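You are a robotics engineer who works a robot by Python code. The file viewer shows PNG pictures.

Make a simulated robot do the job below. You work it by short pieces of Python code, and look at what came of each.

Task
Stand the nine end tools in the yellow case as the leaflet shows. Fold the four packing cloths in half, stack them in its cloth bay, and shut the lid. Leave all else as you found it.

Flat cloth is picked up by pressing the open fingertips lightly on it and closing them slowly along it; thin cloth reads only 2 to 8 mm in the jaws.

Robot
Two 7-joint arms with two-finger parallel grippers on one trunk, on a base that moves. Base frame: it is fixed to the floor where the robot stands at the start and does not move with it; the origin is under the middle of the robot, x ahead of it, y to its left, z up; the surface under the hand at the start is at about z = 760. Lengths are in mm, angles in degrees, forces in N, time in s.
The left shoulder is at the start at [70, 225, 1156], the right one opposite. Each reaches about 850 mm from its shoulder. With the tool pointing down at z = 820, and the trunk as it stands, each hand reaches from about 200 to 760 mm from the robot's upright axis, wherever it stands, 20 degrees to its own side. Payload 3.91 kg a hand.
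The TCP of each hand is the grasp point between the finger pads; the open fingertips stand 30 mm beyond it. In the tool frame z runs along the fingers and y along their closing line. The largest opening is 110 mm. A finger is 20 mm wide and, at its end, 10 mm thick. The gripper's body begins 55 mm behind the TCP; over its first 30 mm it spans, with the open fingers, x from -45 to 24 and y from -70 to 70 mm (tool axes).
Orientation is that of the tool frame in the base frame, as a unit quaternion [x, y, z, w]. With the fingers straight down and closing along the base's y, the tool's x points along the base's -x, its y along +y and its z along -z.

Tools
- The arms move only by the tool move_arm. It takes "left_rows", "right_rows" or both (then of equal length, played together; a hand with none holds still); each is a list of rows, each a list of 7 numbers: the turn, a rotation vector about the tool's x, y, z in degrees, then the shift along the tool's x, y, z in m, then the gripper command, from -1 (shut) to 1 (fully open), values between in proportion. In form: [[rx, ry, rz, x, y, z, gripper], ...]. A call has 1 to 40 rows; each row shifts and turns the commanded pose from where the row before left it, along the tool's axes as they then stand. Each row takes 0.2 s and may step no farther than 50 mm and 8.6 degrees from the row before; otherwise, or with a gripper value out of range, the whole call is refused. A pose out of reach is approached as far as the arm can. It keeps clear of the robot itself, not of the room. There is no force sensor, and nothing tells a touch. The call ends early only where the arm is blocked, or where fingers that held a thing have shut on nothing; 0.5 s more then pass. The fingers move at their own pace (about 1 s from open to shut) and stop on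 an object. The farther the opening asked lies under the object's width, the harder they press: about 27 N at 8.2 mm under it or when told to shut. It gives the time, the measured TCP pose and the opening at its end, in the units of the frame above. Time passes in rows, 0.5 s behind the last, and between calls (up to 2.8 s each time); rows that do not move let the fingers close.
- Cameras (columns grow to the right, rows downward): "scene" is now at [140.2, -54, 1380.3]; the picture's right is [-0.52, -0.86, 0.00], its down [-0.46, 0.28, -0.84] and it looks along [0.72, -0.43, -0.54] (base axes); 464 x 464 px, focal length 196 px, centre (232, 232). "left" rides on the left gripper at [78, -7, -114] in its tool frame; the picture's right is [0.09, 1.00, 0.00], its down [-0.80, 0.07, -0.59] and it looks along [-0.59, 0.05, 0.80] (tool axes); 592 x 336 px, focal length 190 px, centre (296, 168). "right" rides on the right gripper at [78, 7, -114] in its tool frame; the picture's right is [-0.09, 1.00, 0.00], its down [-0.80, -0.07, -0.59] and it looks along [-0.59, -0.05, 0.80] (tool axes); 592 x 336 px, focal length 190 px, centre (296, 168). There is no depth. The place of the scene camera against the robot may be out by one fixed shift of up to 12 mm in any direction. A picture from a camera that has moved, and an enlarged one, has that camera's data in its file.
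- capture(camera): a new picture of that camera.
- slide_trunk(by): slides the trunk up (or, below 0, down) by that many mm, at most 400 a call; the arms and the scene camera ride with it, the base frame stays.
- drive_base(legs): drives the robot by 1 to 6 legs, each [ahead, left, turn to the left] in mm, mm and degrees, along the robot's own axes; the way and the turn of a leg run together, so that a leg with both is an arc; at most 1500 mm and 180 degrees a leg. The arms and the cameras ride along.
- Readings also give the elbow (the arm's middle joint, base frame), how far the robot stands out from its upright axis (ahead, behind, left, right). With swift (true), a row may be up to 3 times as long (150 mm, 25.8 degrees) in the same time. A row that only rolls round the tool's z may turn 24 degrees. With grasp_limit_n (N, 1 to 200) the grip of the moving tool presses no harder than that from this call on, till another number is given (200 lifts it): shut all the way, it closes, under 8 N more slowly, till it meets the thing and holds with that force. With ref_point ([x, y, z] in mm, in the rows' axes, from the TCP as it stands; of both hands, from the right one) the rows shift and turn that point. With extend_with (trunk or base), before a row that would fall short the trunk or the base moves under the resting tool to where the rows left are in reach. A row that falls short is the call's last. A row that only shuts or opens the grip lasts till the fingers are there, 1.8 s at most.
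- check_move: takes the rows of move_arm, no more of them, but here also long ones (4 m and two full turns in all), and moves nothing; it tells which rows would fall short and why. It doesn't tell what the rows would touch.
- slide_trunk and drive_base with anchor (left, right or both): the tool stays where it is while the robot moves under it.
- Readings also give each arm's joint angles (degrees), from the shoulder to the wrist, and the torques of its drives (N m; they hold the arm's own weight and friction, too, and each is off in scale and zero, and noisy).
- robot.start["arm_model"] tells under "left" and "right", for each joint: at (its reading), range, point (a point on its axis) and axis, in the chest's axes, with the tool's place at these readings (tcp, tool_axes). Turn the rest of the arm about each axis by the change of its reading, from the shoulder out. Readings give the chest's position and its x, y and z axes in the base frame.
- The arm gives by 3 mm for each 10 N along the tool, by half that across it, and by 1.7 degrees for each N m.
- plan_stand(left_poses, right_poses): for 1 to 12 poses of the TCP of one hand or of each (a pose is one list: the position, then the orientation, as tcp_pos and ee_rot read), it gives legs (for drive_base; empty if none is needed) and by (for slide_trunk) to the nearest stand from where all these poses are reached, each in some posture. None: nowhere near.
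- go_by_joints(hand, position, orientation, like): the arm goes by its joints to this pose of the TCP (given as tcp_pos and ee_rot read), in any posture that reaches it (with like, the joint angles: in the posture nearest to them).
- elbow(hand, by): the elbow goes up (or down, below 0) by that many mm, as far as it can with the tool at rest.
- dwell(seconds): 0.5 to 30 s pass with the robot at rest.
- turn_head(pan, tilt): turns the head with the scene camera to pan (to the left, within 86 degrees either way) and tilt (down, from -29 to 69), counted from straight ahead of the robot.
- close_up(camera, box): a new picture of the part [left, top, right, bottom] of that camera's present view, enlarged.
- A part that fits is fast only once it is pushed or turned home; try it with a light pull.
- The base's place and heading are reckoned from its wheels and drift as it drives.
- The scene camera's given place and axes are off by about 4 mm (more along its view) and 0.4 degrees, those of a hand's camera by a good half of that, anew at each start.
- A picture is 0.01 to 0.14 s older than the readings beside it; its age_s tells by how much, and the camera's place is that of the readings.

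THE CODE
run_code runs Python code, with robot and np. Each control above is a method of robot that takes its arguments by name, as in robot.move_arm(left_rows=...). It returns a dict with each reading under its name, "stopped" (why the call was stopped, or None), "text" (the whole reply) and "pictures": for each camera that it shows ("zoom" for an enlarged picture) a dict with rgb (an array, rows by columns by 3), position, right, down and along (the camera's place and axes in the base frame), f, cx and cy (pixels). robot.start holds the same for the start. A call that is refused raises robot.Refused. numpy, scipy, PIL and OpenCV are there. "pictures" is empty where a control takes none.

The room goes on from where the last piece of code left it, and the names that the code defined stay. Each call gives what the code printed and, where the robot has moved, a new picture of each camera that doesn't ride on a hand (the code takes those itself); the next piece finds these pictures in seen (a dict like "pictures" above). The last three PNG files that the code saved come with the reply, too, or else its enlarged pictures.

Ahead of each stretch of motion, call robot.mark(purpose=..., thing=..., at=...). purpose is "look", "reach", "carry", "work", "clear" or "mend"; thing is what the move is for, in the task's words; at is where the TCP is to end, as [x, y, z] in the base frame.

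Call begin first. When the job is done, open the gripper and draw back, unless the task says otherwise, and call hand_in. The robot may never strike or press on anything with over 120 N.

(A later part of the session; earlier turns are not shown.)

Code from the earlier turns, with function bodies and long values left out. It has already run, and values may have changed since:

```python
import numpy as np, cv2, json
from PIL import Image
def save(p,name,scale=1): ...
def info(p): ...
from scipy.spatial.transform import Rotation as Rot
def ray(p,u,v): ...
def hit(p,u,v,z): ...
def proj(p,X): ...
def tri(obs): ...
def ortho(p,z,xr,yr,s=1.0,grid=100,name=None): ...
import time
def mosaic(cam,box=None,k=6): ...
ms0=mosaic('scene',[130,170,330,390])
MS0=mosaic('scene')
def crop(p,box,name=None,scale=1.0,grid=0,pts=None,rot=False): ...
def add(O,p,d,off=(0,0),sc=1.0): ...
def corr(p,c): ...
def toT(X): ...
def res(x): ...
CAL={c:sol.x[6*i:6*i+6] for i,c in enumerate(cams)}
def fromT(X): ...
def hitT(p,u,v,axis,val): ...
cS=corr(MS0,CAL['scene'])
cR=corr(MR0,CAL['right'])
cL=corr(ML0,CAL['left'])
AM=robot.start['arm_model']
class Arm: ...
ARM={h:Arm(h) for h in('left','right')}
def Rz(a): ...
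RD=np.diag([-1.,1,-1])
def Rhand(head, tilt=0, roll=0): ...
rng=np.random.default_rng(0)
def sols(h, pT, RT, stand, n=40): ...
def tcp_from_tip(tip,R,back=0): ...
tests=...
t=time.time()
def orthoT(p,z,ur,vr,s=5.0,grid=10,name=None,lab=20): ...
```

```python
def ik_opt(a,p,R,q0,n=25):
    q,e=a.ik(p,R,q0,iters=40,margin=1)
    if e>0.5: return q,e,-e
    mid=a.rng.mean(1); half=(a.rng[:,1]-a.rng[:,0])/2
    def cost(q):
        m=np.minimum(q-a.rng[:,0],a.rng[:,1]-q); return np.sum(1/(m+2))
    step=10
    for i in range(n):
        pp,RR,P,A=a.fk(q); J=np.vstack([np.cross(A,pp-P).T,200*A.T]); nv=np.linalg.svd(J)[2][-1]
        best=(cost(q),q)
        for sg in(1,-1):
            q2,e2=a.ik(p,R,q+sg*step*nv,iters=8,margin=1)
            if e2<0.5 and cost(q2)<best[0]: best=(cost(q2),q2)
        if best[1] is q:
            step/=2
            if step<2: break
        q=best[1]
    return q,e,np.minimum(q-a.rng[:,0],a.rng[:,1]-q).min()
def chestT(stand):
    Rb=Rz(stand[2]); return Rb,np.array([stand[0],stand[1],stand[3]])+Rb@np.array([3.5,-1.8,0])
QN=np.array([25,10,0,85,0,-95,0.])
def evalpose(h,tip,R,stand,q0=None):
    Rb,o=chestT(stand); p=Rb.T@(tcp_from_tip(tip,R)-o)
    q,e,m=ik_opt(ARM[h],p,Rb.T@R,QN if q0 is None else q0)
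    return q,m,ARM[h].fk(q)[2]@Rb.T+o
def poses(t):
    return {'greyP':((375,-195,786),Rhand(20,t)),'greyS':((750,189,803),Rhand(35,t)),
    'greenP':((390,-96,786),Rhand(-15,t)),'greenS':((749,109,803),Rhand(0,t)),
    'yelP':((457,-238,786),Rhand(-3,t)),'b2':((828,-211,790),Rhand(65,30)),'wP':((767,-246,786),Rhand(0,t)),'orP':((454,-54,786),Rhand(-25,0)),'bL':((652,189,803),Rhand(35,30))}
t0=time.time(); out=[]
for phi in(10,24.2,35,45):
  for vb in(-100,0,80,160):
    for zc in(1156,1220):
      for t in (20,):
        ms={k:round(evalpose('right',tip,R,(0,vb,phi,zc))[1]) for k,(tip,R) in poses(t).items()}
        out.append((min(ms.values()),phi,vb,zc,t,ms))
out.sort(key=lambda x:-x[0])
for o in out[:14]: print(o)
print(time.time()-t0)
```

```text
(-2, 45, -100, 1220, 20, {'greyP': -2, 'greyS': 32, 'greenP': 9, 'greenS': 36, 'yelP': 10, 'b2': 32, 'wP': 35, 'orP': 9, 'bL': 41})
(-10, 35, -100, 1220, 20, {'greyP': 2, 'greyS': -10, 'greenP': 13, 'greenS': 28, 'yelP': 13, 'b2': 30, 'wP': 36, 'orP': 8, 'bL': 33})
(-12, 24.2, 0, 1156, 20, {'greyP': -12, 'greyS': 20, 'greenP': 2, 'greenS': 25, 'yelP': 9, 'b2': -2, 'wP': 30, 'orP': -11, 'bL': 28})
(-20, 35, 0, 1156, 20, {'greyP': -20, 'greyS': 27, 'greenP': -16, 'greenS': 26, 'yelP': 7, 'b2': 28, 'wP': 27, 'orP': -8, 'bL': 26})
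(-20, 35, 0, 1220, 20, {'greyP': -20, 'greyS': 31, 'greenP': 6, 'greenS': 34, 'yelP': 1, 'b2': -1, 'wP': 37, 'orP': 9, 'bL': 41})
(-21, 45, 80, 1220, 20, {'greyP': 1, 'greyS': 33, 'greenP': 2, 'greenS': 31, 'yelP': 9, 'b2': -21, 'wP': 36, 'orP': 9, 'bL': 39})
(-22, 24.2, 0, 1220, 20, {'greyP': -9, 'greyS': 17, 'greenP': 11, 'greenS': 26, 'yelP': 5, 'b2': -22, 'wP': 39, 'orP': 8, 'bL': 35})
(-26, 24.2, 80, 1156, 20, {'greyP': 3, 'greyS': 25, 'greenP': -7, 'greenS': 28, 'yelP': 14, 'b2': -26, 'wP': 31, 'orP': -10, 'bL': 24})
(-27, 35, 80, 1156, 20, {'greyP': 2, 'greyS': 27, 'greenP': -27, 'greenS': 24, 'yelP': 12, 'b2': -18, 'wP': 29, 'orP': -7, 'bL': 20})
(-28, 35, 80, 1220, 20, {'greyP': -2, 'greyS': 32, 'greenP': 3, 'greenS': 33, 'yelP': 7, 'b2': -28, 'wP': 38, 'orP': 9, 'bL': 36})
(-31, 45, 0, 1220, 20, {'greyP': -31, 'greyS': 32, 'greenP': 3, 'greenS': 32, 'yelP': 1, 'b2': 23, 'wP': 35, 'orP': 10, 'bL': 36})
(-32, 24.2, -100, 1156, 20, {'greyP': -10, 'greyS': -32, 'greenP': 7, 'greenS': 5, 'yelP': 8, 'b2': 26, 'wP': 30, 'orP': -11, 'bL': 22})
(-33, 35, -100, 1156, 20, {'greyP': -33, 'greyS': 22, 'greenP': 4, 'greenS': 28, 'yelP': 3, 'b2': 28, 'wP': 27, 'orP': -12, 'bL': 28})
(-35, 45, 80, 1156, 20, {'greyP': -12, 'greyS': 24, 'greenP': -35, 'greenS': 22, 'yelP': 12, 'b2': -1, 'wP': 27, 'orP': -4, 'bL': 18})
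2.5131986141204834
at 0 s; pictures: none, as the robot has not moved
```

```python
def poses2(t):
    return {'greyP':('left',(375,-195,786),Rhand(-35,t)),'greyS':('left',(750,189,803),Rhand(20,t)),
    'greenP':('left',(390,-96,786),Rhand(-15,t)),'greenS':('left',(749,109,803),Rhand(0,t)),
    'yelP':('left',(457,-238,786),Rhand(-3,t)),'yelS':('left',(748,29,803),Rhand(0,t)),
    'b2':('right',(828,-211,790),Rhand(58,33)),'bR':('right',(652,29,803),Rhand(35,33)),'b1':('right',(706,-236,786),Rhand(20,25)),'bL':('right',(652,189,803),Rhand(40,25)),
    'wP':('right',(767,-246,786),Rhand(0,t)),'wS':('right',(652,109,803),Rhand(0,t)),
    'or1':('left',(454,-54,786),Rhand(-25,0)),'orL':('left',(555,189,803),Rhand(0,0)),'or2':('right',(546,-241,786),Rhand(0,0)),'orR':('right',(555,29,803),Rhand(0,0))}
t0=time.time(); out=[]
for phi in(0,5,10,15):
  for vb in(-120,-80,-40,0):
    for zc in(1060,1110,1156):
      for t in (20,25):
        ms={k:round(evalpose(h,tip,R,(10,vb,phi,zc))[1]) for k,(h,tip,R) in poses2(t).items()}
        out.append((min(ms.values()),phi,vb,zc,t,ms))
out.sort(key=lambda x:-x[0])
for o in out[:14]: print(o)
print(time.time()-t0)
print(robot.check_move(right_rows=[[0,0,0,0,0,0.2,1]])['text'])
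print(robot.check_move(right_rows=[[0,0,0,-0.5,0,0.2,1]])['text'])
```

```text
(-6, 15, -120, 1156, 25, {'greyP': 22, 'greyS': -1, 'greenP': 24, 'greenS': 11, 'yelP': 9, 'yelS': 4, 'b2': 21, 'bR': 28, 'b1': 23, 'bL': 1, 'wP': 31, 'wS': 10, 'or1': 2, 'orL': 6, 'or2': -6, 'orR': 7})
(-7, 15, -80, 1156, 25, {'greyP': 18, 'greyS': 6, 'greenP': 23, 'greenS': 8, 'yelP': 2, 'yelS': -7, 'b2': 20, 'bR': 29, 'b1': 23, 'bL': 11, 'wP': 31, 'wS': 15, 'or1': 3, 'orL': 6, 'or2': -6, 'orR': 4})
(-12, 10, -80, 1156, 20, {'greyP': 17, 'greyS': 17, 'greenP': 17, 'greenS': 13, 'yelP': 4, 'yelS': 3, 'b2': -12, 'bR': 29, 'b1': 25, 'bL': 2, 'wP': 29, 'wS': 7, 'or1': 2, 'orL': 4, 'or2': -4, 'orR': 6})
(-12, 10, -80, 1156, 25, {'greyP': 21, 'greyS': 21, 'greenP': 22, 'greenS': 18, 'yelP': 7, 'yelS': 11, 'b2': -12, 'bR': 29, 'b1': 25, 'bL': 2, 'wP': 32, 'wS': 10, 'or1': 2, 'orL': 4, 'or2': -4, 'orR': 6})
(-14, 10, -40, 1156, 25, {'greyP': 16, 'greyS': 18, 'greenP': 22, 'greenS': 15, 'yelP': -4, 'yelS': 5, 'b2': -14, 'bR': 30, 'b1': 24, 'bL': 10, 'wP': 33, 'wS': 15, 'or1': 3, 'orL': 4, 'or2': -4, 'orR': 4})
(-15, 10, -40, 1156, 20, {'greyP': 12, 'greyS': 14, 'greenP': 17, 'greenS': 9, 'yelP': -15, 'yelS': -10, 'b2': -14, 'bR': 30, 'b1': 24, 'bL': 10, 'wP': 30, 'wS': 12, 'or1': 3, 'orL': 4, 'or2': -4, 'orR': 4})
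(-17, 15, -120, 1156, 20, {'greyP': 18, 'greyS': -17, 'greenP': 18, 'greenS': -11, 'yelP': 5, 'yelS': -15, 'b2': 21, 'bR': 28, 'b1': 23, 'bL': 1, 'wP': 30, 'wS': 7, 'or1': 2, 'orL': 6, 'or2': -6, 'orR': 7})
(-25, 5, -40, 1110, 20, {'greyP': 13, 'greyS': 22, 'greenP': 9, 'greenS': 18, 'yelP': -4, 'yelS': 11, 'b2': -19, 'bR': 21, 'b1': 19, 'bL': 2, 'wP': 26, 'wS': 5, 'or1': -22, 'orL': -22, 'or2': -25, 'orR': -4})
(-25, 5, -40, 1110, 25, {'greyP': 17, 'greyS': 24, 'greenP': 13, 'greenS': 20, 'yelP': 3, 'yelS': 15, 'b2': -19, 'bR': 21, 'b1': 19, 'bL': 2, 'wP': 28, 'wS': 8, 'or1': -22, 'orL': -22, 'or2': -25, 'orR': -4})
(-25, 5, 0, 1110, 25, {'greyP': 11, 'greyS': 21, 'greenP': 13, 'greenS': 18, 'yelP': -19, 'yelS': 10, 'b2': -23, 'bR': 17, 'b1': 20, 'bL': 10, 'wP': 29, 'wS': 12, 'or1': -15, 'orL': -21, 'or2': -25, 'orR': -13})
(-27, 15, -80, 1156, 20, {'greyP': 14, 'greyS': -15, 'greenP': 18, 'greenS': -12, 'yelP': -6, 'yelS': -27, 'b2': 20, 'bR': 29, 'b1': 23, 'bL': 11, 'wP': 31, 'wS': 13, 'or1': 3, 'orL': 6, 'or2': -6, 'orR': 4})
(-28, 10, -80, 1110, 20, {'greyP': 13, 'greyS': 18, 'greenP': 10, 'greenS': 14, 'yelP': 2, 'yelS': 7, 'b2': 8, 'bR': 21, 'b1': 20, 'bL': 3, 'wP': 28, 'wS': 6, 'or1': -22, 'orL': -14, 'or2': -28, 'orR': -3})
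(-28, 10, -80, 1110, 25, {'greyP': 18, 'greyS': 21, 'greenP': 15, 'greenS': 18, 'yelP': 5, 'yelS': 12, 'b2': 8, 'bR': 21, 'b1': 20, 'bL': 3, 'wP': 28, 'wS': 9, 'or1': -22, 'orL': -14, 'or2': -28, 'orR': -3})
(-29, 5, -40, 1156, 20, {'greyP': 15, 'greyS': 22, 'greenP': 16, 'greenS': 18, 'yelP': 2, 'yelS': 10, 'b2': -29, 'bR': 30, 'b1': 25, 'bL': 2, 'wP': 29, 'wS': 7, 'or1': 2, 'orL': 2, 'or2': -1, 'orR': 6})
13.7978675365448
every row is in reach
right hand would fall short: row 1 (row 1: joint 2, 5 at its end (1 is at the shoulder); short by 326.0 mm and 0.0 degrees; no clear posture reaches the last pose from here; it does with the base 200.0 mm ahead and 0.0 to the left; with extend_with the robot looks for a place from which the rows are in reach)
at 0 s; pictures: scene
```

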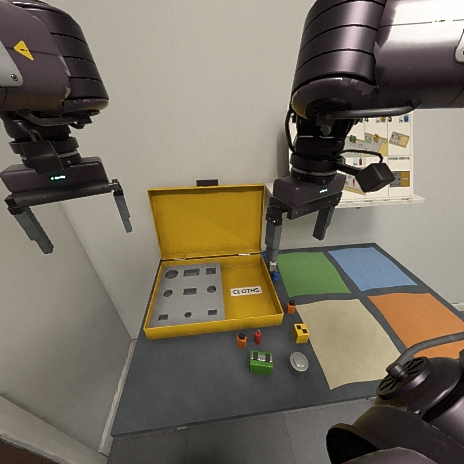

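```python
QO=np.array([85,50,-110,90,-55,0,120.])
def show(P,stand,seeds=(QN,QO)):
    print('stand',stand)
    for k,(h,tip,R) in P.items():
        s=''
        for q0 in seeds:
            q,m,J=evalpose(h,tip,R,stand,q0); s+=f' | m={m:4.0f} q={q.round().astype(int)} el={J[3].round().astype(int)}'
        print(f'{k:7s}{h[0]}',s)
PA={k:v for k,v in poses2(15).items() if k[:3] in('gre','yel')}
for st in[(10,-100,-15,1200),(10,-100,-10,1156),(10,-120,-25,1200)]: show(PA,st)
PB={k:v for k,v in poses2(15).items() if k[:3] not in('gre','yel')}
for st in[(10,-80,30,1200),(10,-80,24,1156)]: show(PB,st)
```

```text
stand (10, -100, -15, 1200)
greyP  l  | m=  20 q=[ -2  11 -43 117   5 -95  20] el=[153 138 902] | m=  12 q=[  80   19 -106  112  -70  -30  160] el=[ 431  102 1144]
greyS  l  | m=  31 q=[ 37  16  14  59  -1 -84  16] el=[339 135 982] | m=  21 q=[ 80  42 -97  43 -63  -4 127] el=[ 408  221 1158]
greenP l  | m=  17 q=[-10  21 -35 127  12 -95  28] el=[127 200 917] | m=  -1 q=[ 65  38 -91 121 -83 -40 171] el=[ 397  202 1093]
greenS l  | m=  30 q=[ 36  10  13  62  -1 -85  -1] el=[334 102 974] | m=  23 q=[  82   39 -100   49  -61   -2  116] el=[ 414  206 1162]
yelP   l  | m=  17 q=[ 16   2 -45  97   3 -98  53] el=[229  71 916] | m= -11 q=[ 67  10 -86  84 -83 -36 171] el=[ 411   61 1085]
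yelS   l  | m=  29 q=[ 38   6   4  61  -1 -84  10] el=[336  81 977] | m=  22 q=[  82   30 -101   46  -62   -3  123] el=[ 428  159 1161]
stand (10, -100, -10, 1156)
greyP  l  | m=  13 q=[   4    7  -48  118    9 -102   16] el=[158 122 858] | m=   9 q=[  89   13 -106  113  -71  -21  163] el=[ 418  104 1148]
greyS  l  | m=  27 q=[ 43  13   8  58   0 -88  15] el=[342 142 958] | m=  18 q=[  88   33 -107   39  -66    3  129] el=[ 401  209 1142]
greenP l  | m=  12 q=[  -4   17  -38  128    9 -103   27] el=[129 182 865] | m=  -9 q=[ 75  33 -93 122 -83 -31 171] el=[ 393  211 1088]
greenS l  | m=  26 q=[ 42   7   7  61  -1 -89   1] el=[337 110 950] | m=  21 q=[  89   30 -107   45  -63    5  118] el=[ 406  196 1146]
yelP   l  | m=  11 q=[  21   -3  -48   96    7 -104   49] el=[230  60 882] | m= -17 q=[ 76   5 -90  83 -83 -27 171] el=[ 406   63 1085]
yelS   l  | m=  26 q=[ 44   3  -1  59   0 -88   9] el=[340  84 955] | m=  20 q=[  89   20 -108   41  -64    5  125] el=[ 416  145 1145]
stand (10, -120, -25, 1200)
greyP  l  | m=  17 q=[-12  18 -35 127  12 -93  17] el=[166 147 914] | m=   8 q=[  76   35 -104  122  -73  -36  164] el=[ 459   92 1133]
greyS  l  | m=  28 q=[ 27  21  31  68   0 -87   9] el=[347 100 962] | m=  21 q=[ 75  64 -89  55 -63  -7 126] el=[ 410  229 1160]
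greenP l  | m=  10 q=[-20  30 -32 134  41 -92  11] el=[161 213 945] | m=  -2 q=[ 53  55 -82 131 -83 -45 171] el=[ 406  202 1090]
greenS l  | m=  27 q=[ 28  14  29  72  -1 -88  -6] el=[339  67 953] | m=  23 q=[ 78  61 -94  62 -61  -5 116] el=[ 419  216 1165]
yelP   l  | m=  15 q=[   7   11  -35  108    3 -100   54] el=[236  73 908] | m= -24 q=[ 59  30 -78  99 -83 -41 171] el=[ 436   76 1064]
yelS   l  | m=  27 q=[ 28  12  19  73   0 -88   3] el=[337  49 951] | m=  22 q=[ 80  53 -97  63 -62  -7 125] el=[ 440  178 1165]
stand (10, -80, 30, 1200)
b2     r  | m=  37 q=[ 47  16  56  43 -11 -78 -71] el=[ 420 -218 1017] | m=  34 q=[  74   52 -103   36  -37   34   62] el=[ 460 -341 1142]
bR     r  | m=  36 q=[ 52  50 -66  92 -48 -36 103] el=[ 438 -346 1080] | m=  36 q=[ 52  50 -66  92 -48 -36 103] el=[ 437 -346 1080]
b1     r  | m=  26 q=[ 16   3  45  90 -36 -82   0] el=[ 280 -216  917] | m=  37 q=[ 42  77 -61  89 -47 -16 102] el=[ 383 -457 1144]
bL     r  | m=  26 q=[ 40   3 -20  61 -37 -69  45] el=[ 367 -146  982] | m=  26 q=[ 40   3 -20  61 -37 -69  45] el=[ 367 -146  982]
wP     r  | m=  29 q=[ 27  15  27  70  -1 -86   0] el=[ 352 -242  952] | m=  24 q=[ 73  59 -90  59 -60  -7 119] el=[ 448 -373 1153]
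wS     r  | m=  24 q=[ 35   1 -17  68   0 -91  44] el=[ 344 -145  965] | m=  12 q=[ 80  15 -94  51 -72 -17 155] el=[ 465 -148 1148]
or1    l  | m= -13 q=[  20  -22  -51   73    6 -100   -7] el=[112  92 948] | m= -11 q=[ 69 -22 -88  52 -83 -22 106] el=[ 242  163 1103]
orL    l  | m=   6 q=[ 56 -17 -14  30 -51 -87  42] el=[ 219  196 1058] | m=  -1 q=[  89  -22 -146   30  -53   45  128] el=[ 257  180 1180]
or2    r  | m=   5 q=[  -1    2   28  111    6 -110   -3] el=[ 201 -250  901] | m=  15 q=[  78   80 -100  105  -69   -7  144] el=[ 390 -457 1183]
orR    r  | m=   5 q=[  18    0   -8   91    6 -110   32] el=[ 279 -179  922] | m=   5 q=[ 82  33 -98  80 -77  -4 167] el=[ 481 -239 1163]
stand (10, -80, 24, 1156)
b2     r  | m=  35 q=[ 52  13  48  42 -16 -80 -62] el=[ 415 -236  990] | m=  32 q=[  82   44 -110   34  -40   36   64] el=[ 451 -343 1120]
bR     r  | m=  28 q=[ 20   5  -2  92 -44 -75  37] el=[ 287 -230  883] | m=  29 q=[ 64  43 -73  90 -55 -33 108] el=[ 437 -344 1060]
b1     r  | m=  22 q=[ 20  -1  32  93  -1 -88 -27] el=[ 278 -213  881] | m=  27 q=[ 57  70 -67  87 -57 -17 103] el=[ 375 -465 1098]
bL     r  | m=  21 q=[ 48  -2 -24  55 -44 -70  51] el=[ 373 -142  972] | m=  23 q=[ 77   7 -82  48 -61 -22 106] el=[ 441 -154 1093]
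wP     r  | m=  25 q=[ 33  13  19  69  -1 -90   2] el=[ 357 -255  925] | m=  21 q=[  86   50 -103   57  -63   -2  123] el=[ 443 -371 1140]
wS     r  | m=  18 q=[ 41  -5 -21  64  -1 -94  45] el=[ 346 -142  945] | m=  12 q=[  88    4 -104   45  -72   -5  156] el=[ 441 -137 1143]
or1    l  | m=   3 q=[  25  -20  -51   77   24 -110  -18] el=[148 100 911] | m=   4 q=[  91  -19 -108   65  -74    9  126] el=[ 283  164 1156]
orL    l  | m=  10 q=[  42  -13  -19   61   11 -105  -12] el=[203 169 952] | m=  16 q=[  96   -7 -126   44  -67   30  121] el=[ 273  228 1175]
or2    r  | m= -10 q=[   3    4   19  112    7 -114   -1] el=[ 207 -269  859] | m=  13 q=[ 102   70 -119  105  -71   -1  148] el=[ 387 -460 1172]
orR    r  | m=  -1 q=[  25   -5  -11   89    0 -114   36] el=[ 283 -171  894] | m=   4 q=[  91   24 -104   77  -77    5  168] el=[ 465 -236 1160]
at 0 s; pictures: none, as the robot has not moved
```

```python
crop(MS0,[600,2400,1400,2784],'a.png',1.7)
crop(MS0,[1600,2250,2400,2650],'b.png',1.7)
for z in(0,400,600,700): print(z,hitT(cS,400+400/.6,2000+345/.6,2,z),hitT(cS,400+435/.6,2000+341/.6,2,z),hitT(cS,400+1082/.6,2000+237/.6,2,z),hitT(cS,400+778/.6,2000+292/.6,2,z),hitT(cS,400+170/.6,2000+388/.6,2,z))
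```

```text
0 [463.2 255.    0. ] [461.3 206.3   0. ] [ 458.  -778.9    0. ] [ 453.  -291.5    0. ] [458.2 560.9   0. ]
400 [371.6 183.6 400. ] [370.3 149.1 400. ] [ 367.9 -549.8  400. ] [ 364.4 -204.1  400. ] [368.1 400.7 400. ]
600 [325.8 148.  600. ] [324.8 120.5 600. ] [ 322.9 -435.3  600. ] [ 320.1 -160.4  600. ] [323.  320.6 600. ]
700 [303.  130.2 700. ] [302.  106.2 700. ] [ 300.4 -378.   700. ] [ 298.  -138.5  700. ] [300.5 280.6 700. ]
at 0 s; pictures: a.png, b.png
```

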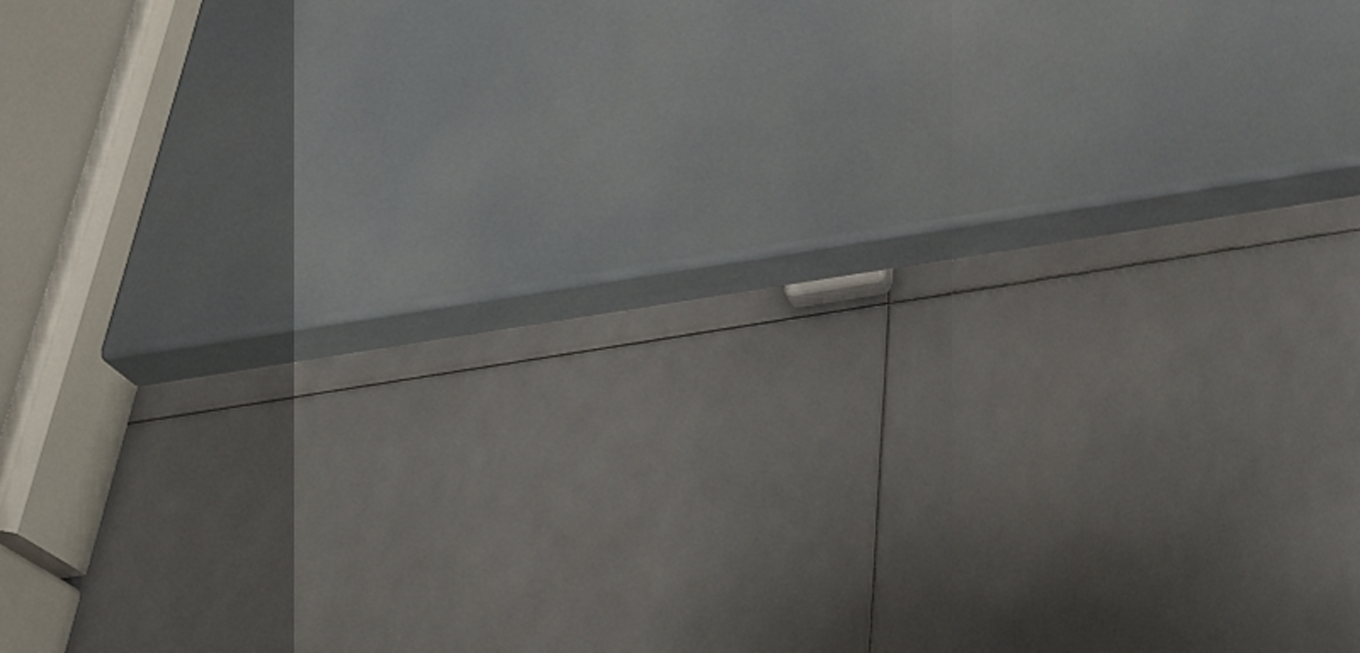

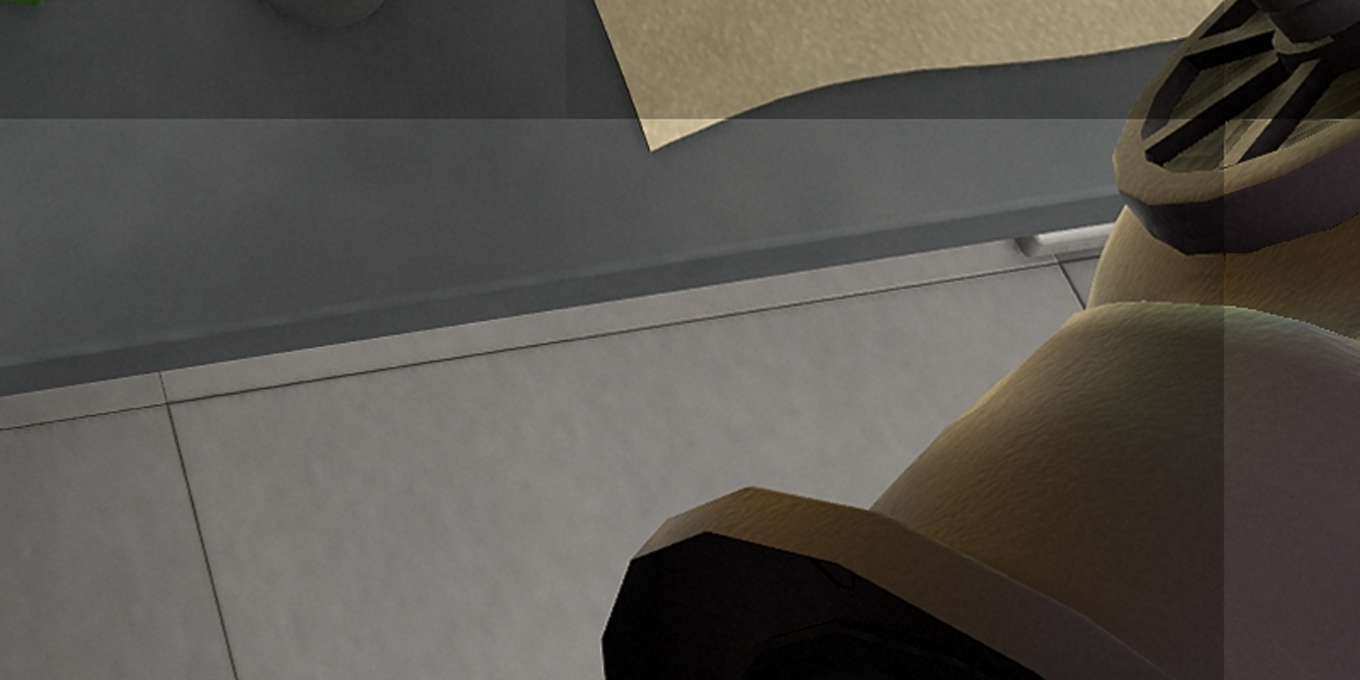

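```python
def poses3(t):
    return {'greyP':('left',(375,-195,786),Rhand(-40,t)),'greyS':('left',(750,189,803),Rhand(25,t)),
    'greenP':('left',(390,-96,786),Rhand(-15,t)),'greenS':('left',(749,109,803),Rhand(0,t)),
    'yelP':('left',(457,-238,786),Rhand(-3,t)),'yelS':('left',(748,29,803),Rhand(0,t)),
    'b2':('right',(828,-211,790),Rhand(62,33)),'bL':('right',(652,189,803),Rhand(40,33)),'b1':('right',(706,-236,786),Rhand(20,15)),'bR':('right',(652,29,803),Rhand(30,15)),
    'wP':('right',(767,-246,786),Rhand(0,20)),'wS':('right',(652,109,803),Rhand(0,20)),
    'or1':('left',(454,-54,786),Rhand(-25,15)),'orL':('left',(555,189,803),Rhand(0,15)),'or2':('right',(546,-241,786),Rhand(0,15)),'orR':('right',(555,29,803),Rhand(0,15))}
out=[]
for ub in (50,80):
 for phi in(-5,0,5):
  for vb in(-120,-80,-40):
    for zc in(1156,1200):
        ms={k:round(evalpose(h,tip,R,(ub,vb,phi,zc))[1]) for k,(h,tip,R) in poses3(17).items()}
        out.append((min(ms.values()),ub,phi,vb,zc,ms))
out.sort(key=lambda x:-x[0])
for o in out[:10]: print(o)
robot.mark(purpose='look',thing='yellow case and end tools',at=[400,-200,800])
r=robot.turn_head(pan=-15,tilt=50); print(r['text'])
```

```text
(6, 80, 5, -80, 1200, {'greyP': 22, 'greyS': 25, 'greenP': 20, 'greenS': 22, 'yelP': 13, 'yelS': 19, 'b2': 23, 'bL': 10, 'b1': 20, 'bR': 10, 'wP': 28, 'wS': 6, 'or1': 21, 'orL': 18, 'or2': 21, 'orR': 17})
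(6, 80, 5, -40, 1200, {'greyP': 21, 'greyS': 24, 'greenP': 19, 'greenS': 21, 'yelP': 6, 'yelS': 16, 'b2': 25, 'bL': 18, 'b1': 20, 'bR': 12, 'wP': 28, 'wS': 11, 'or1': 20, 'orL': 18, 'or2': 21, 'orR': 16})
(4, 80, 0, -40, 1156, {'greyP': 15, 'greyS': 23, 'greenP': 11, 'greenS': 20, 'yelP': 9, 'yelS': 16, 'b2': 22, 'bL': 11, 'b1': 18, 'bR': 7, 'wP': 24, 'wS': 4, 'or1': 13, 'orL': 10, 'or2': 13, 'orR': 11})
(4, 80, 5, -80, 1156, {'greyP': 15, 'greyS': 25, 'greenP': 13, 'greenS': 18, 'yelP': 11, 'yelS': 16, 'b2': 25, 'bL': 11, 'b1': 19, 'bR': 8, 'wP': 24, 'wS': 4, 'or1': 13, 'orL': 11, 'or2': 13, 'orR': 11})
(4, 80, 5, -40, 1156, {'greyP': 16, 'greyS': 23, 'greenP': 11, 'greenS': 17, 'yelP': 4, 'yelS': 14, 'b2': 26, 'bL': 18, 'b1': 18, 'bR': 11, 'wP': 25, 'wS': 9, 'or1': 13, 'orL': 11, 'or2': 13, 'orR': 10})
(3, 50, 5, -80, 1156, {'greyP': 16, 'greyS': 24, 'greenP': 13, 'greenS': 21, 'yelP': 9, 'yelS': 17, 'b2': 16, 'bL': 8, 'b1': 20, 'bR': 7, 'wP': 25, 'wS': 3, 'or1': 13, 'orL': 12, 'or2': 13, 'orR': 13})
(3, 50, 5, -40, 1156, {'greyP': 16, 'greyS': 22, 'greenP': 12, 'greenS': 19, 'yelP': 3, 'yelS': 14, 'b2': 10, 'bL': 16, 'b1': 21, 'bR': 10, 'wP': 26, 'wS': 8, 'or1': 14, 'orL': 12, 'or2': 13, 'orR': 12})
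(-2, 80, 0, -40, 1200, {'greyP': 22, 'greyS': 27, 'greenP': 18, 'greenS': 22, 'yelP': 10, 'yelS': 19, 'b2': -2, 'bL': 11, 'b1': 20, 'bR': 9, 'wP': 28, 'wS': 6, 'or1': 20, 'orL': 18, 'or2': 21, 'orR': 17})
(-6, 80, 0, -80, 1200, {'greyP': 22, 'greyS': 29, 'greenP': 20, 'greenS': 23, 'yelP': 16, 'yelS': 21, 'b2': 5, 'bL': 2, 'b1': 19, 'bR': 10, 'wP': 27, 'wS': -6, 'or1': 21, 'orL': 17, 'or2': 21, 'orR': 14})
(-9, 80, 0, -80, 1156, {'greyP': 15, 'greyS': 23, 'greenP': 12, 'greenS': 22, 'yelP': 12, 'yelS': 18, 'b2': 19, 'bL': 3, 'b1': 17, 'bR': 4, 'wP': 22, 'wS': -9, 'or1': 13, 'orL': 10, 'or2': 13, 'orR': 12})
time: 1.2
left_tcp_pos: [511.8, 13.8, 1205.9]
left_ee_rot: [-0.001, 1.0, 0.0, -0.001]
left_width: 109.9
left_joint angles: [149.6, -12.7, -141.4, 60.0, -80.7, 80.2, 138.9]
left_joint torques: [15.45, 7.07, 0.47, -6.16, 0.07, -0.24, 0.04]
left_elbow: [230.0, 147.0, 1398.0]
right_tcp_pos: [324.6, -301.9, 1184.4]
right_ee_rot: [-0.001, 1.0, 0.002, -0.002]
right_width: 109.9
right_joint angles: [12.8, 145.4, 20.1, 119.3, -83.9, 63.7, 127.1]
right_joint torques: [5.38, 4.84, 3.96, -6.44, -0.06, 0.07, 0.01]
right_elbow: [33.0, -389.0, 1405.0]
trunk travel left (down, up): [-651.0, 289.0]
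robot x, y, heading: [-0.2, 0.1, 0.0]
stands out: [560.0, 260.0, 290.0, 470.0]
chest position: [3.5, -1.8, 1155.5]
chest axes: [[1.0, 0.0, -0.0031], [0.0, 1.0, 0.0016], [0.0031, -0.0016, 1.0]]
head pan, tilt: [-14.9, 49.9]
at 1 s; pictures: scene
```

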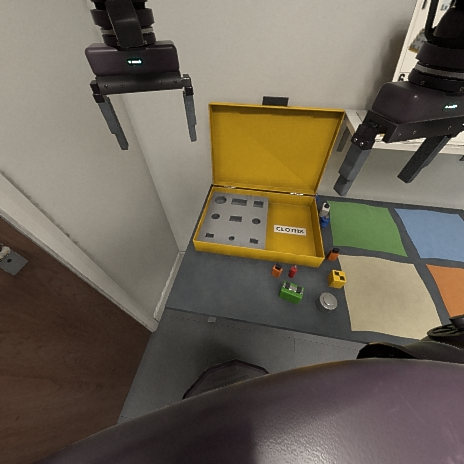

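```python
MS1=mosaic('scene',[150,80,464,400]); 
print(info(MS1), hit(corr(MS1,CAL['scene']),(270-150)*6,(375-80)*6,760))
ST={}
def upd(r):
    ST.update({k:v for k,v in r.items() if k not in('pictures','text')}); return r
upd(r)
def leg_to(x,y,hd):
    x0,y0,h0=ST['robot x, y, heading']; th=np.radians(hd-h0)
    d=Rz(-h0)[:2,:2]@np.array([x-x0,y-y0])
    V=np.eye(2) if abs(th)<1e-6 else np.array([[np.sin(th),-(1-np.cos(th))],[1-np.cos(th),np.sin(th)]])/th
    a=np.linalg.solve(V,d); return [float(a[0]),float(a[1]),float(hd-h0)]
g=fromT([70,-60,0]); leg=leg_to(g[0],g[1],-19.2); print(leg)
robot.mark(purpose='reach',thing='end tools and yellow case',at=[527,-238,1246])
r=upd(robot.drive_base(legs=[leg])); print(r['stopped'])
r=upd(robot.slide_trunk(by=40)); print(r['text'])
```

```text
{'position': array([ 136.8,  -24.2, 1352.1]), 'right': array([-0.3, -1. , -0. ]), 'down': array([-0.7,  0.2, -0.6]), 'along': array([ 0.6, -0.2, -0.8]), 'f': 1173.0, 'cx': 492.0, 'cy': 912.0, 'age_s': 0.123, 'cam': 'scene'} [ 144.7 -117.6  760. ]
[53.07735303618694, -76.12835023849587, -19.2]
None
time: 5.2
left_tcp_pos: [527.9, -241.5, 1244.7]
left_ee_rot: [0.165, 0.986, 0.0, -0.001]
left_width: 109.9
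left_joint angles: [152.3, -10.7, -141.8, 65.3, -68.3, 80.2, 150.6]
left_joint torques: [15.64, 6.83, 0.33, -6.28, 0.05, -0.14, -0.06]
left_elbow: [299.0, -10.0, 1447.0]
right_tcp_pos: [248.2, -477.8, 1223.2]
right_ee_rot: [0.165, 0.986, 0.003, -0.001]
right_width: 109.9
right_joint angles: [12.6, 145.2, 20.3, 119.4, -83.9, 63.5, 127.3]
right_joint torques: [6.14, 5.21, 4.22, -6.56, -0.18, 0.16, -0.06]
right_elbow: [-57.0, -466.0, 1444.0]
trunk travel left (down, up): [-691.0, 249.0]
robot x, y, heading: [39.8, -83.0, -19.2]
stands out: [560.0, 260.0, 290.0, 470.0]
chest position: [42.6, -89.5, 1195.3]
chest axes: [[0.9449, -0.3273, -0.0035], [0.3273, 0.9449, 0.0017], [0.0027, -0.0027, 1.0]]
head pan, tilt: [-14.9, 49.9]
at 5 s; pictures: scene, 198_zoom.png, 199_zoom.png, 200_zoom.png
```

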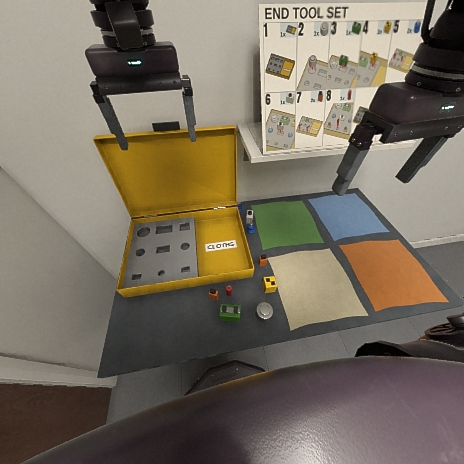

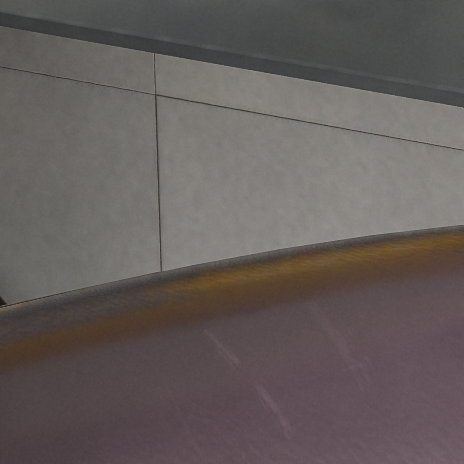

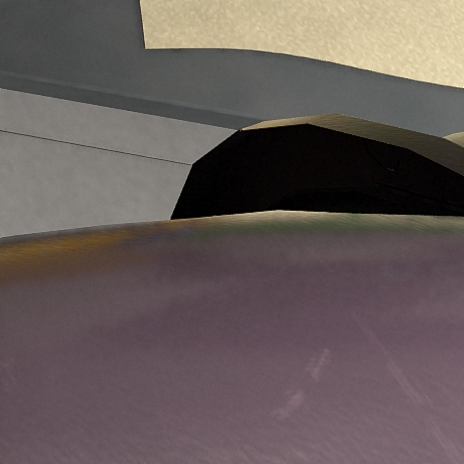

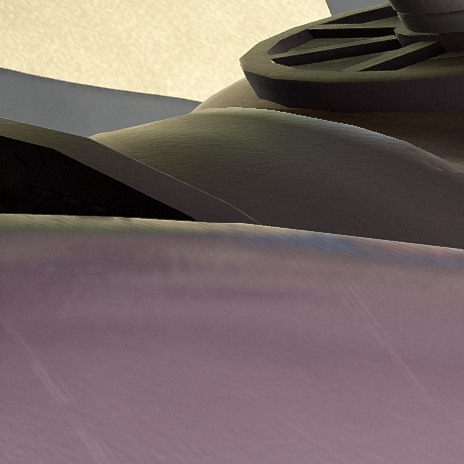

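```python
MS2=mosaic('scene'); ML2=mosaic('left'); MR2=mosaic('right')
crop(MS2,[1520,0,2600,1000],'a.png',1.3)
crop(ML2,[0,0,3552,2016],'b.png',0.42)
crop(MS2,[650,1100,1800,2000],'c.png',1.2)
```

```text
at 5 s; pictures: a.png, b.png, c.png
```

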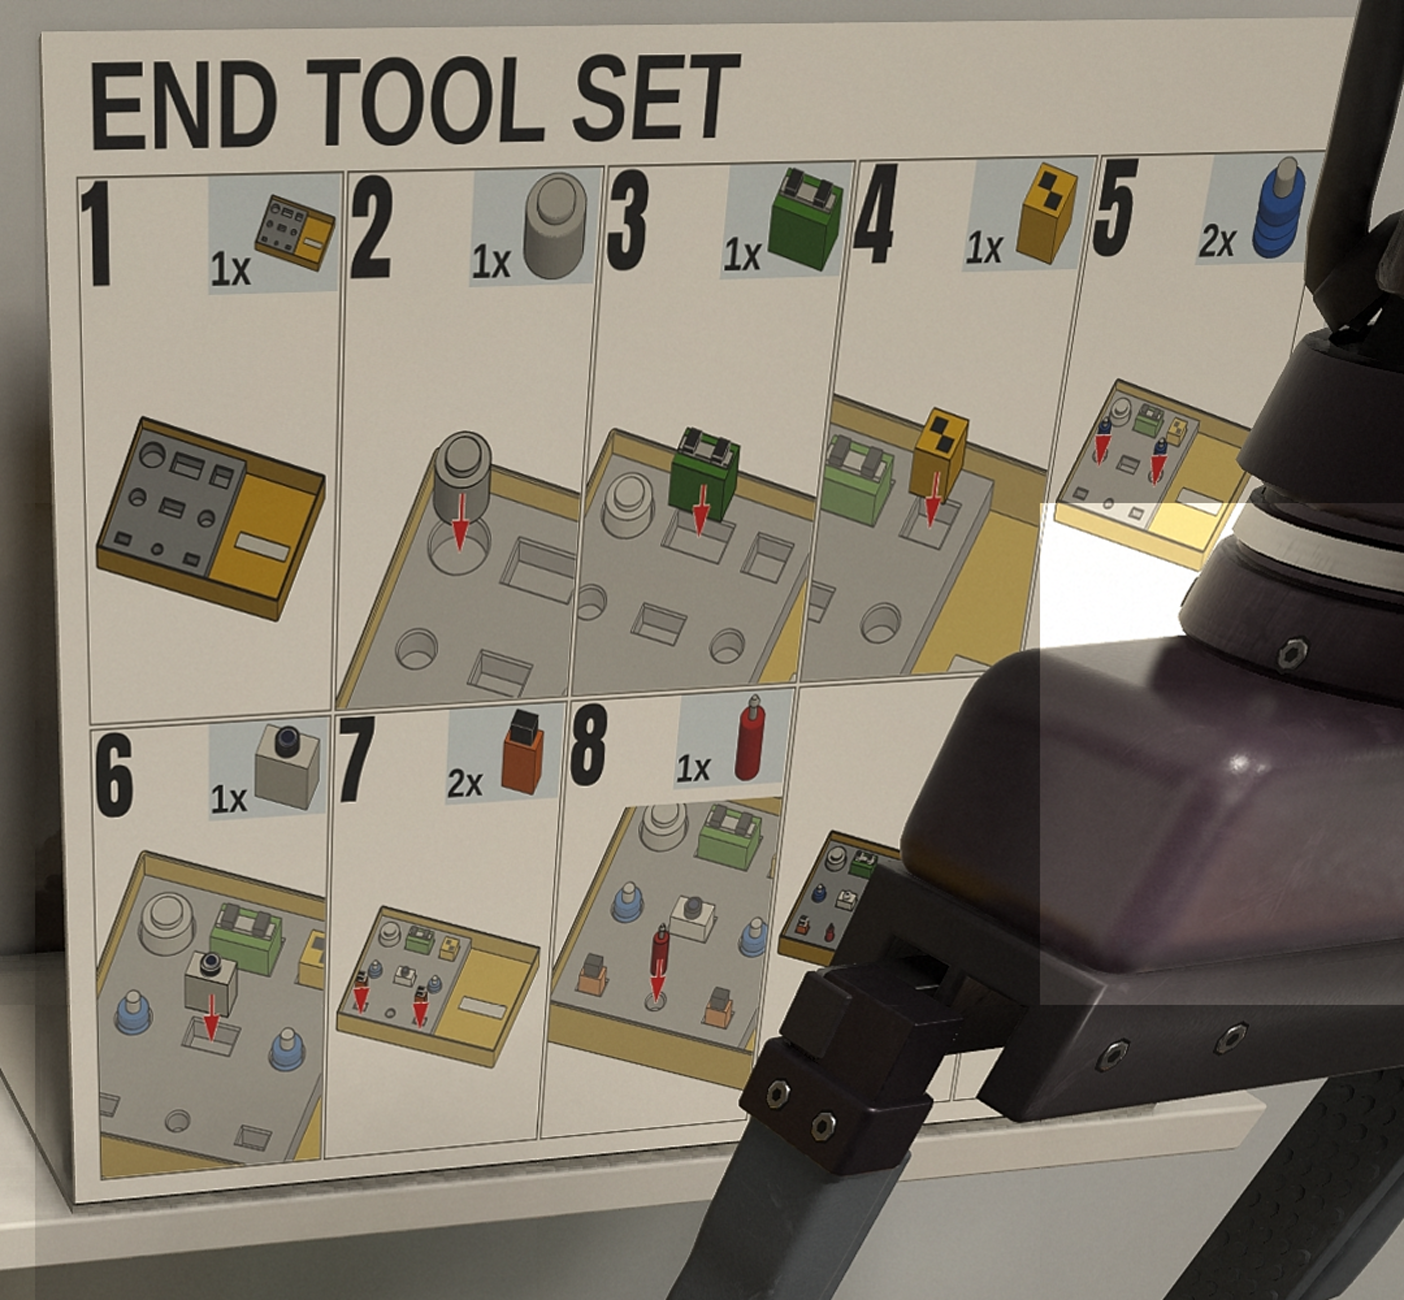

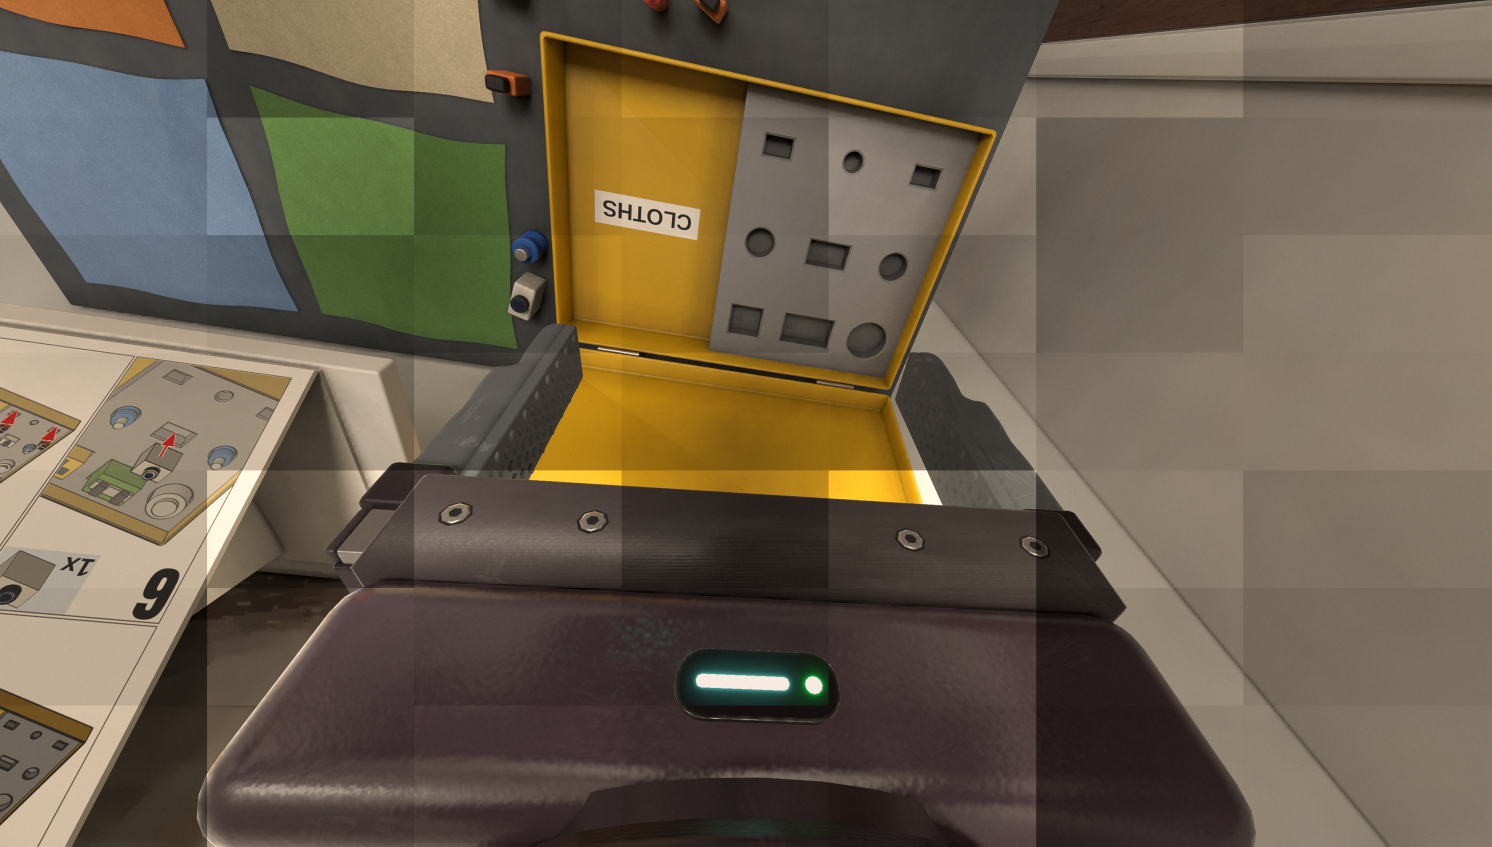

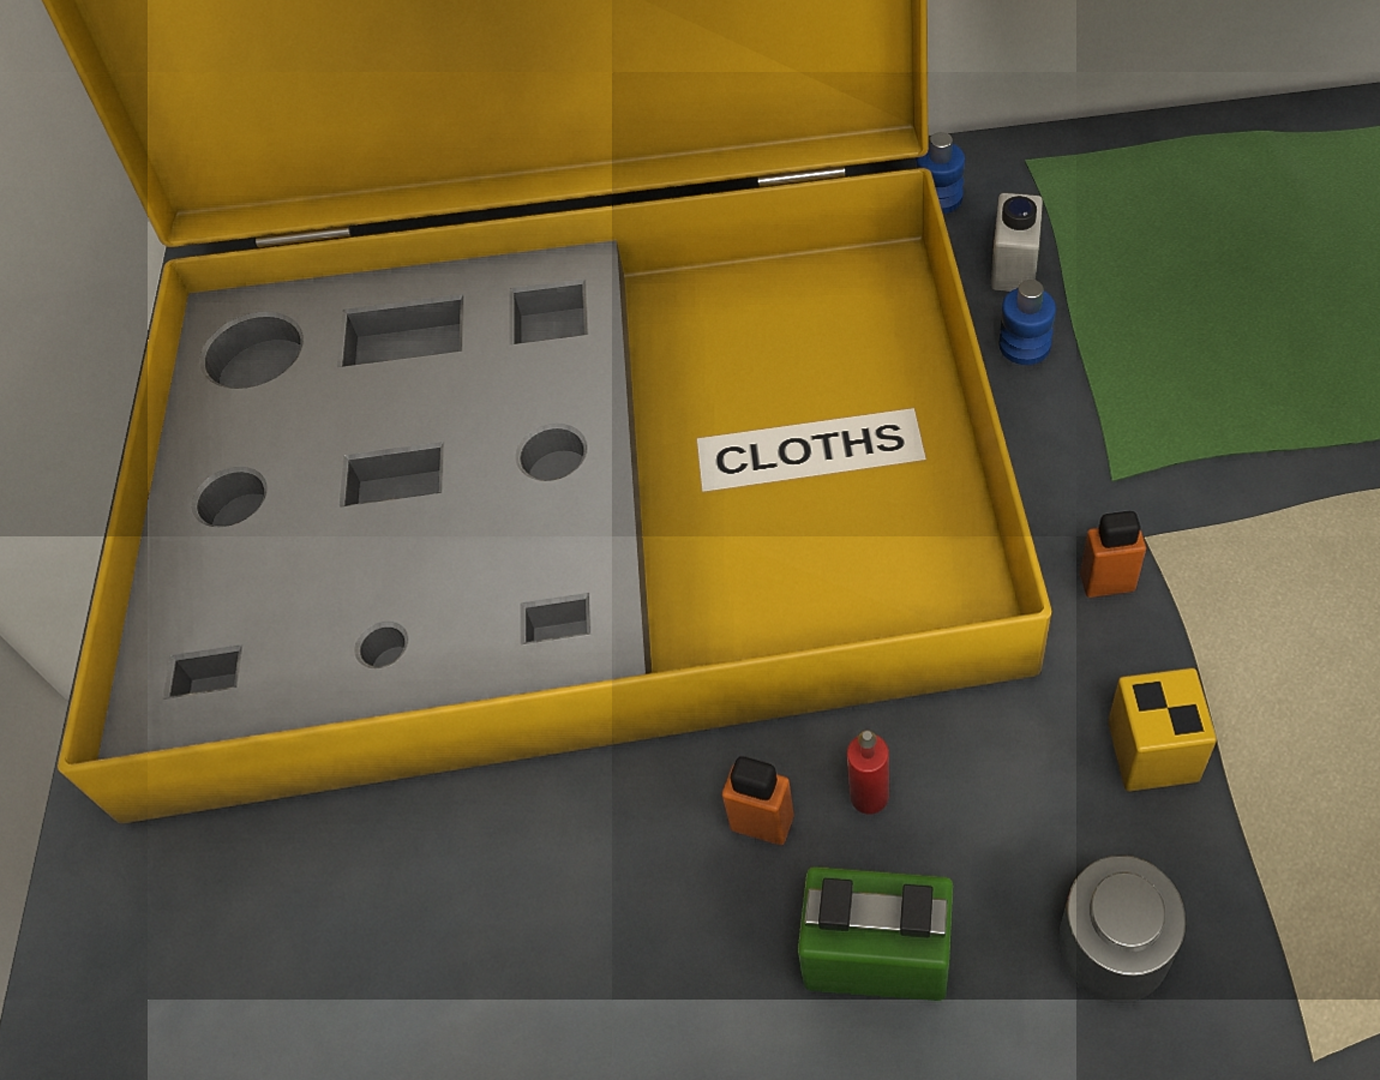

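```python
crop(ML2,[1100,0,2450,1000],'a.png',1)
crop(MR2,[1500,0,3000,1200],'b.png',1)
crop(MS2,[1350,850,1750,1300],'c.png',2.5)
```

```text
at 5 s; pictures: a.png, b.png, c.png
```

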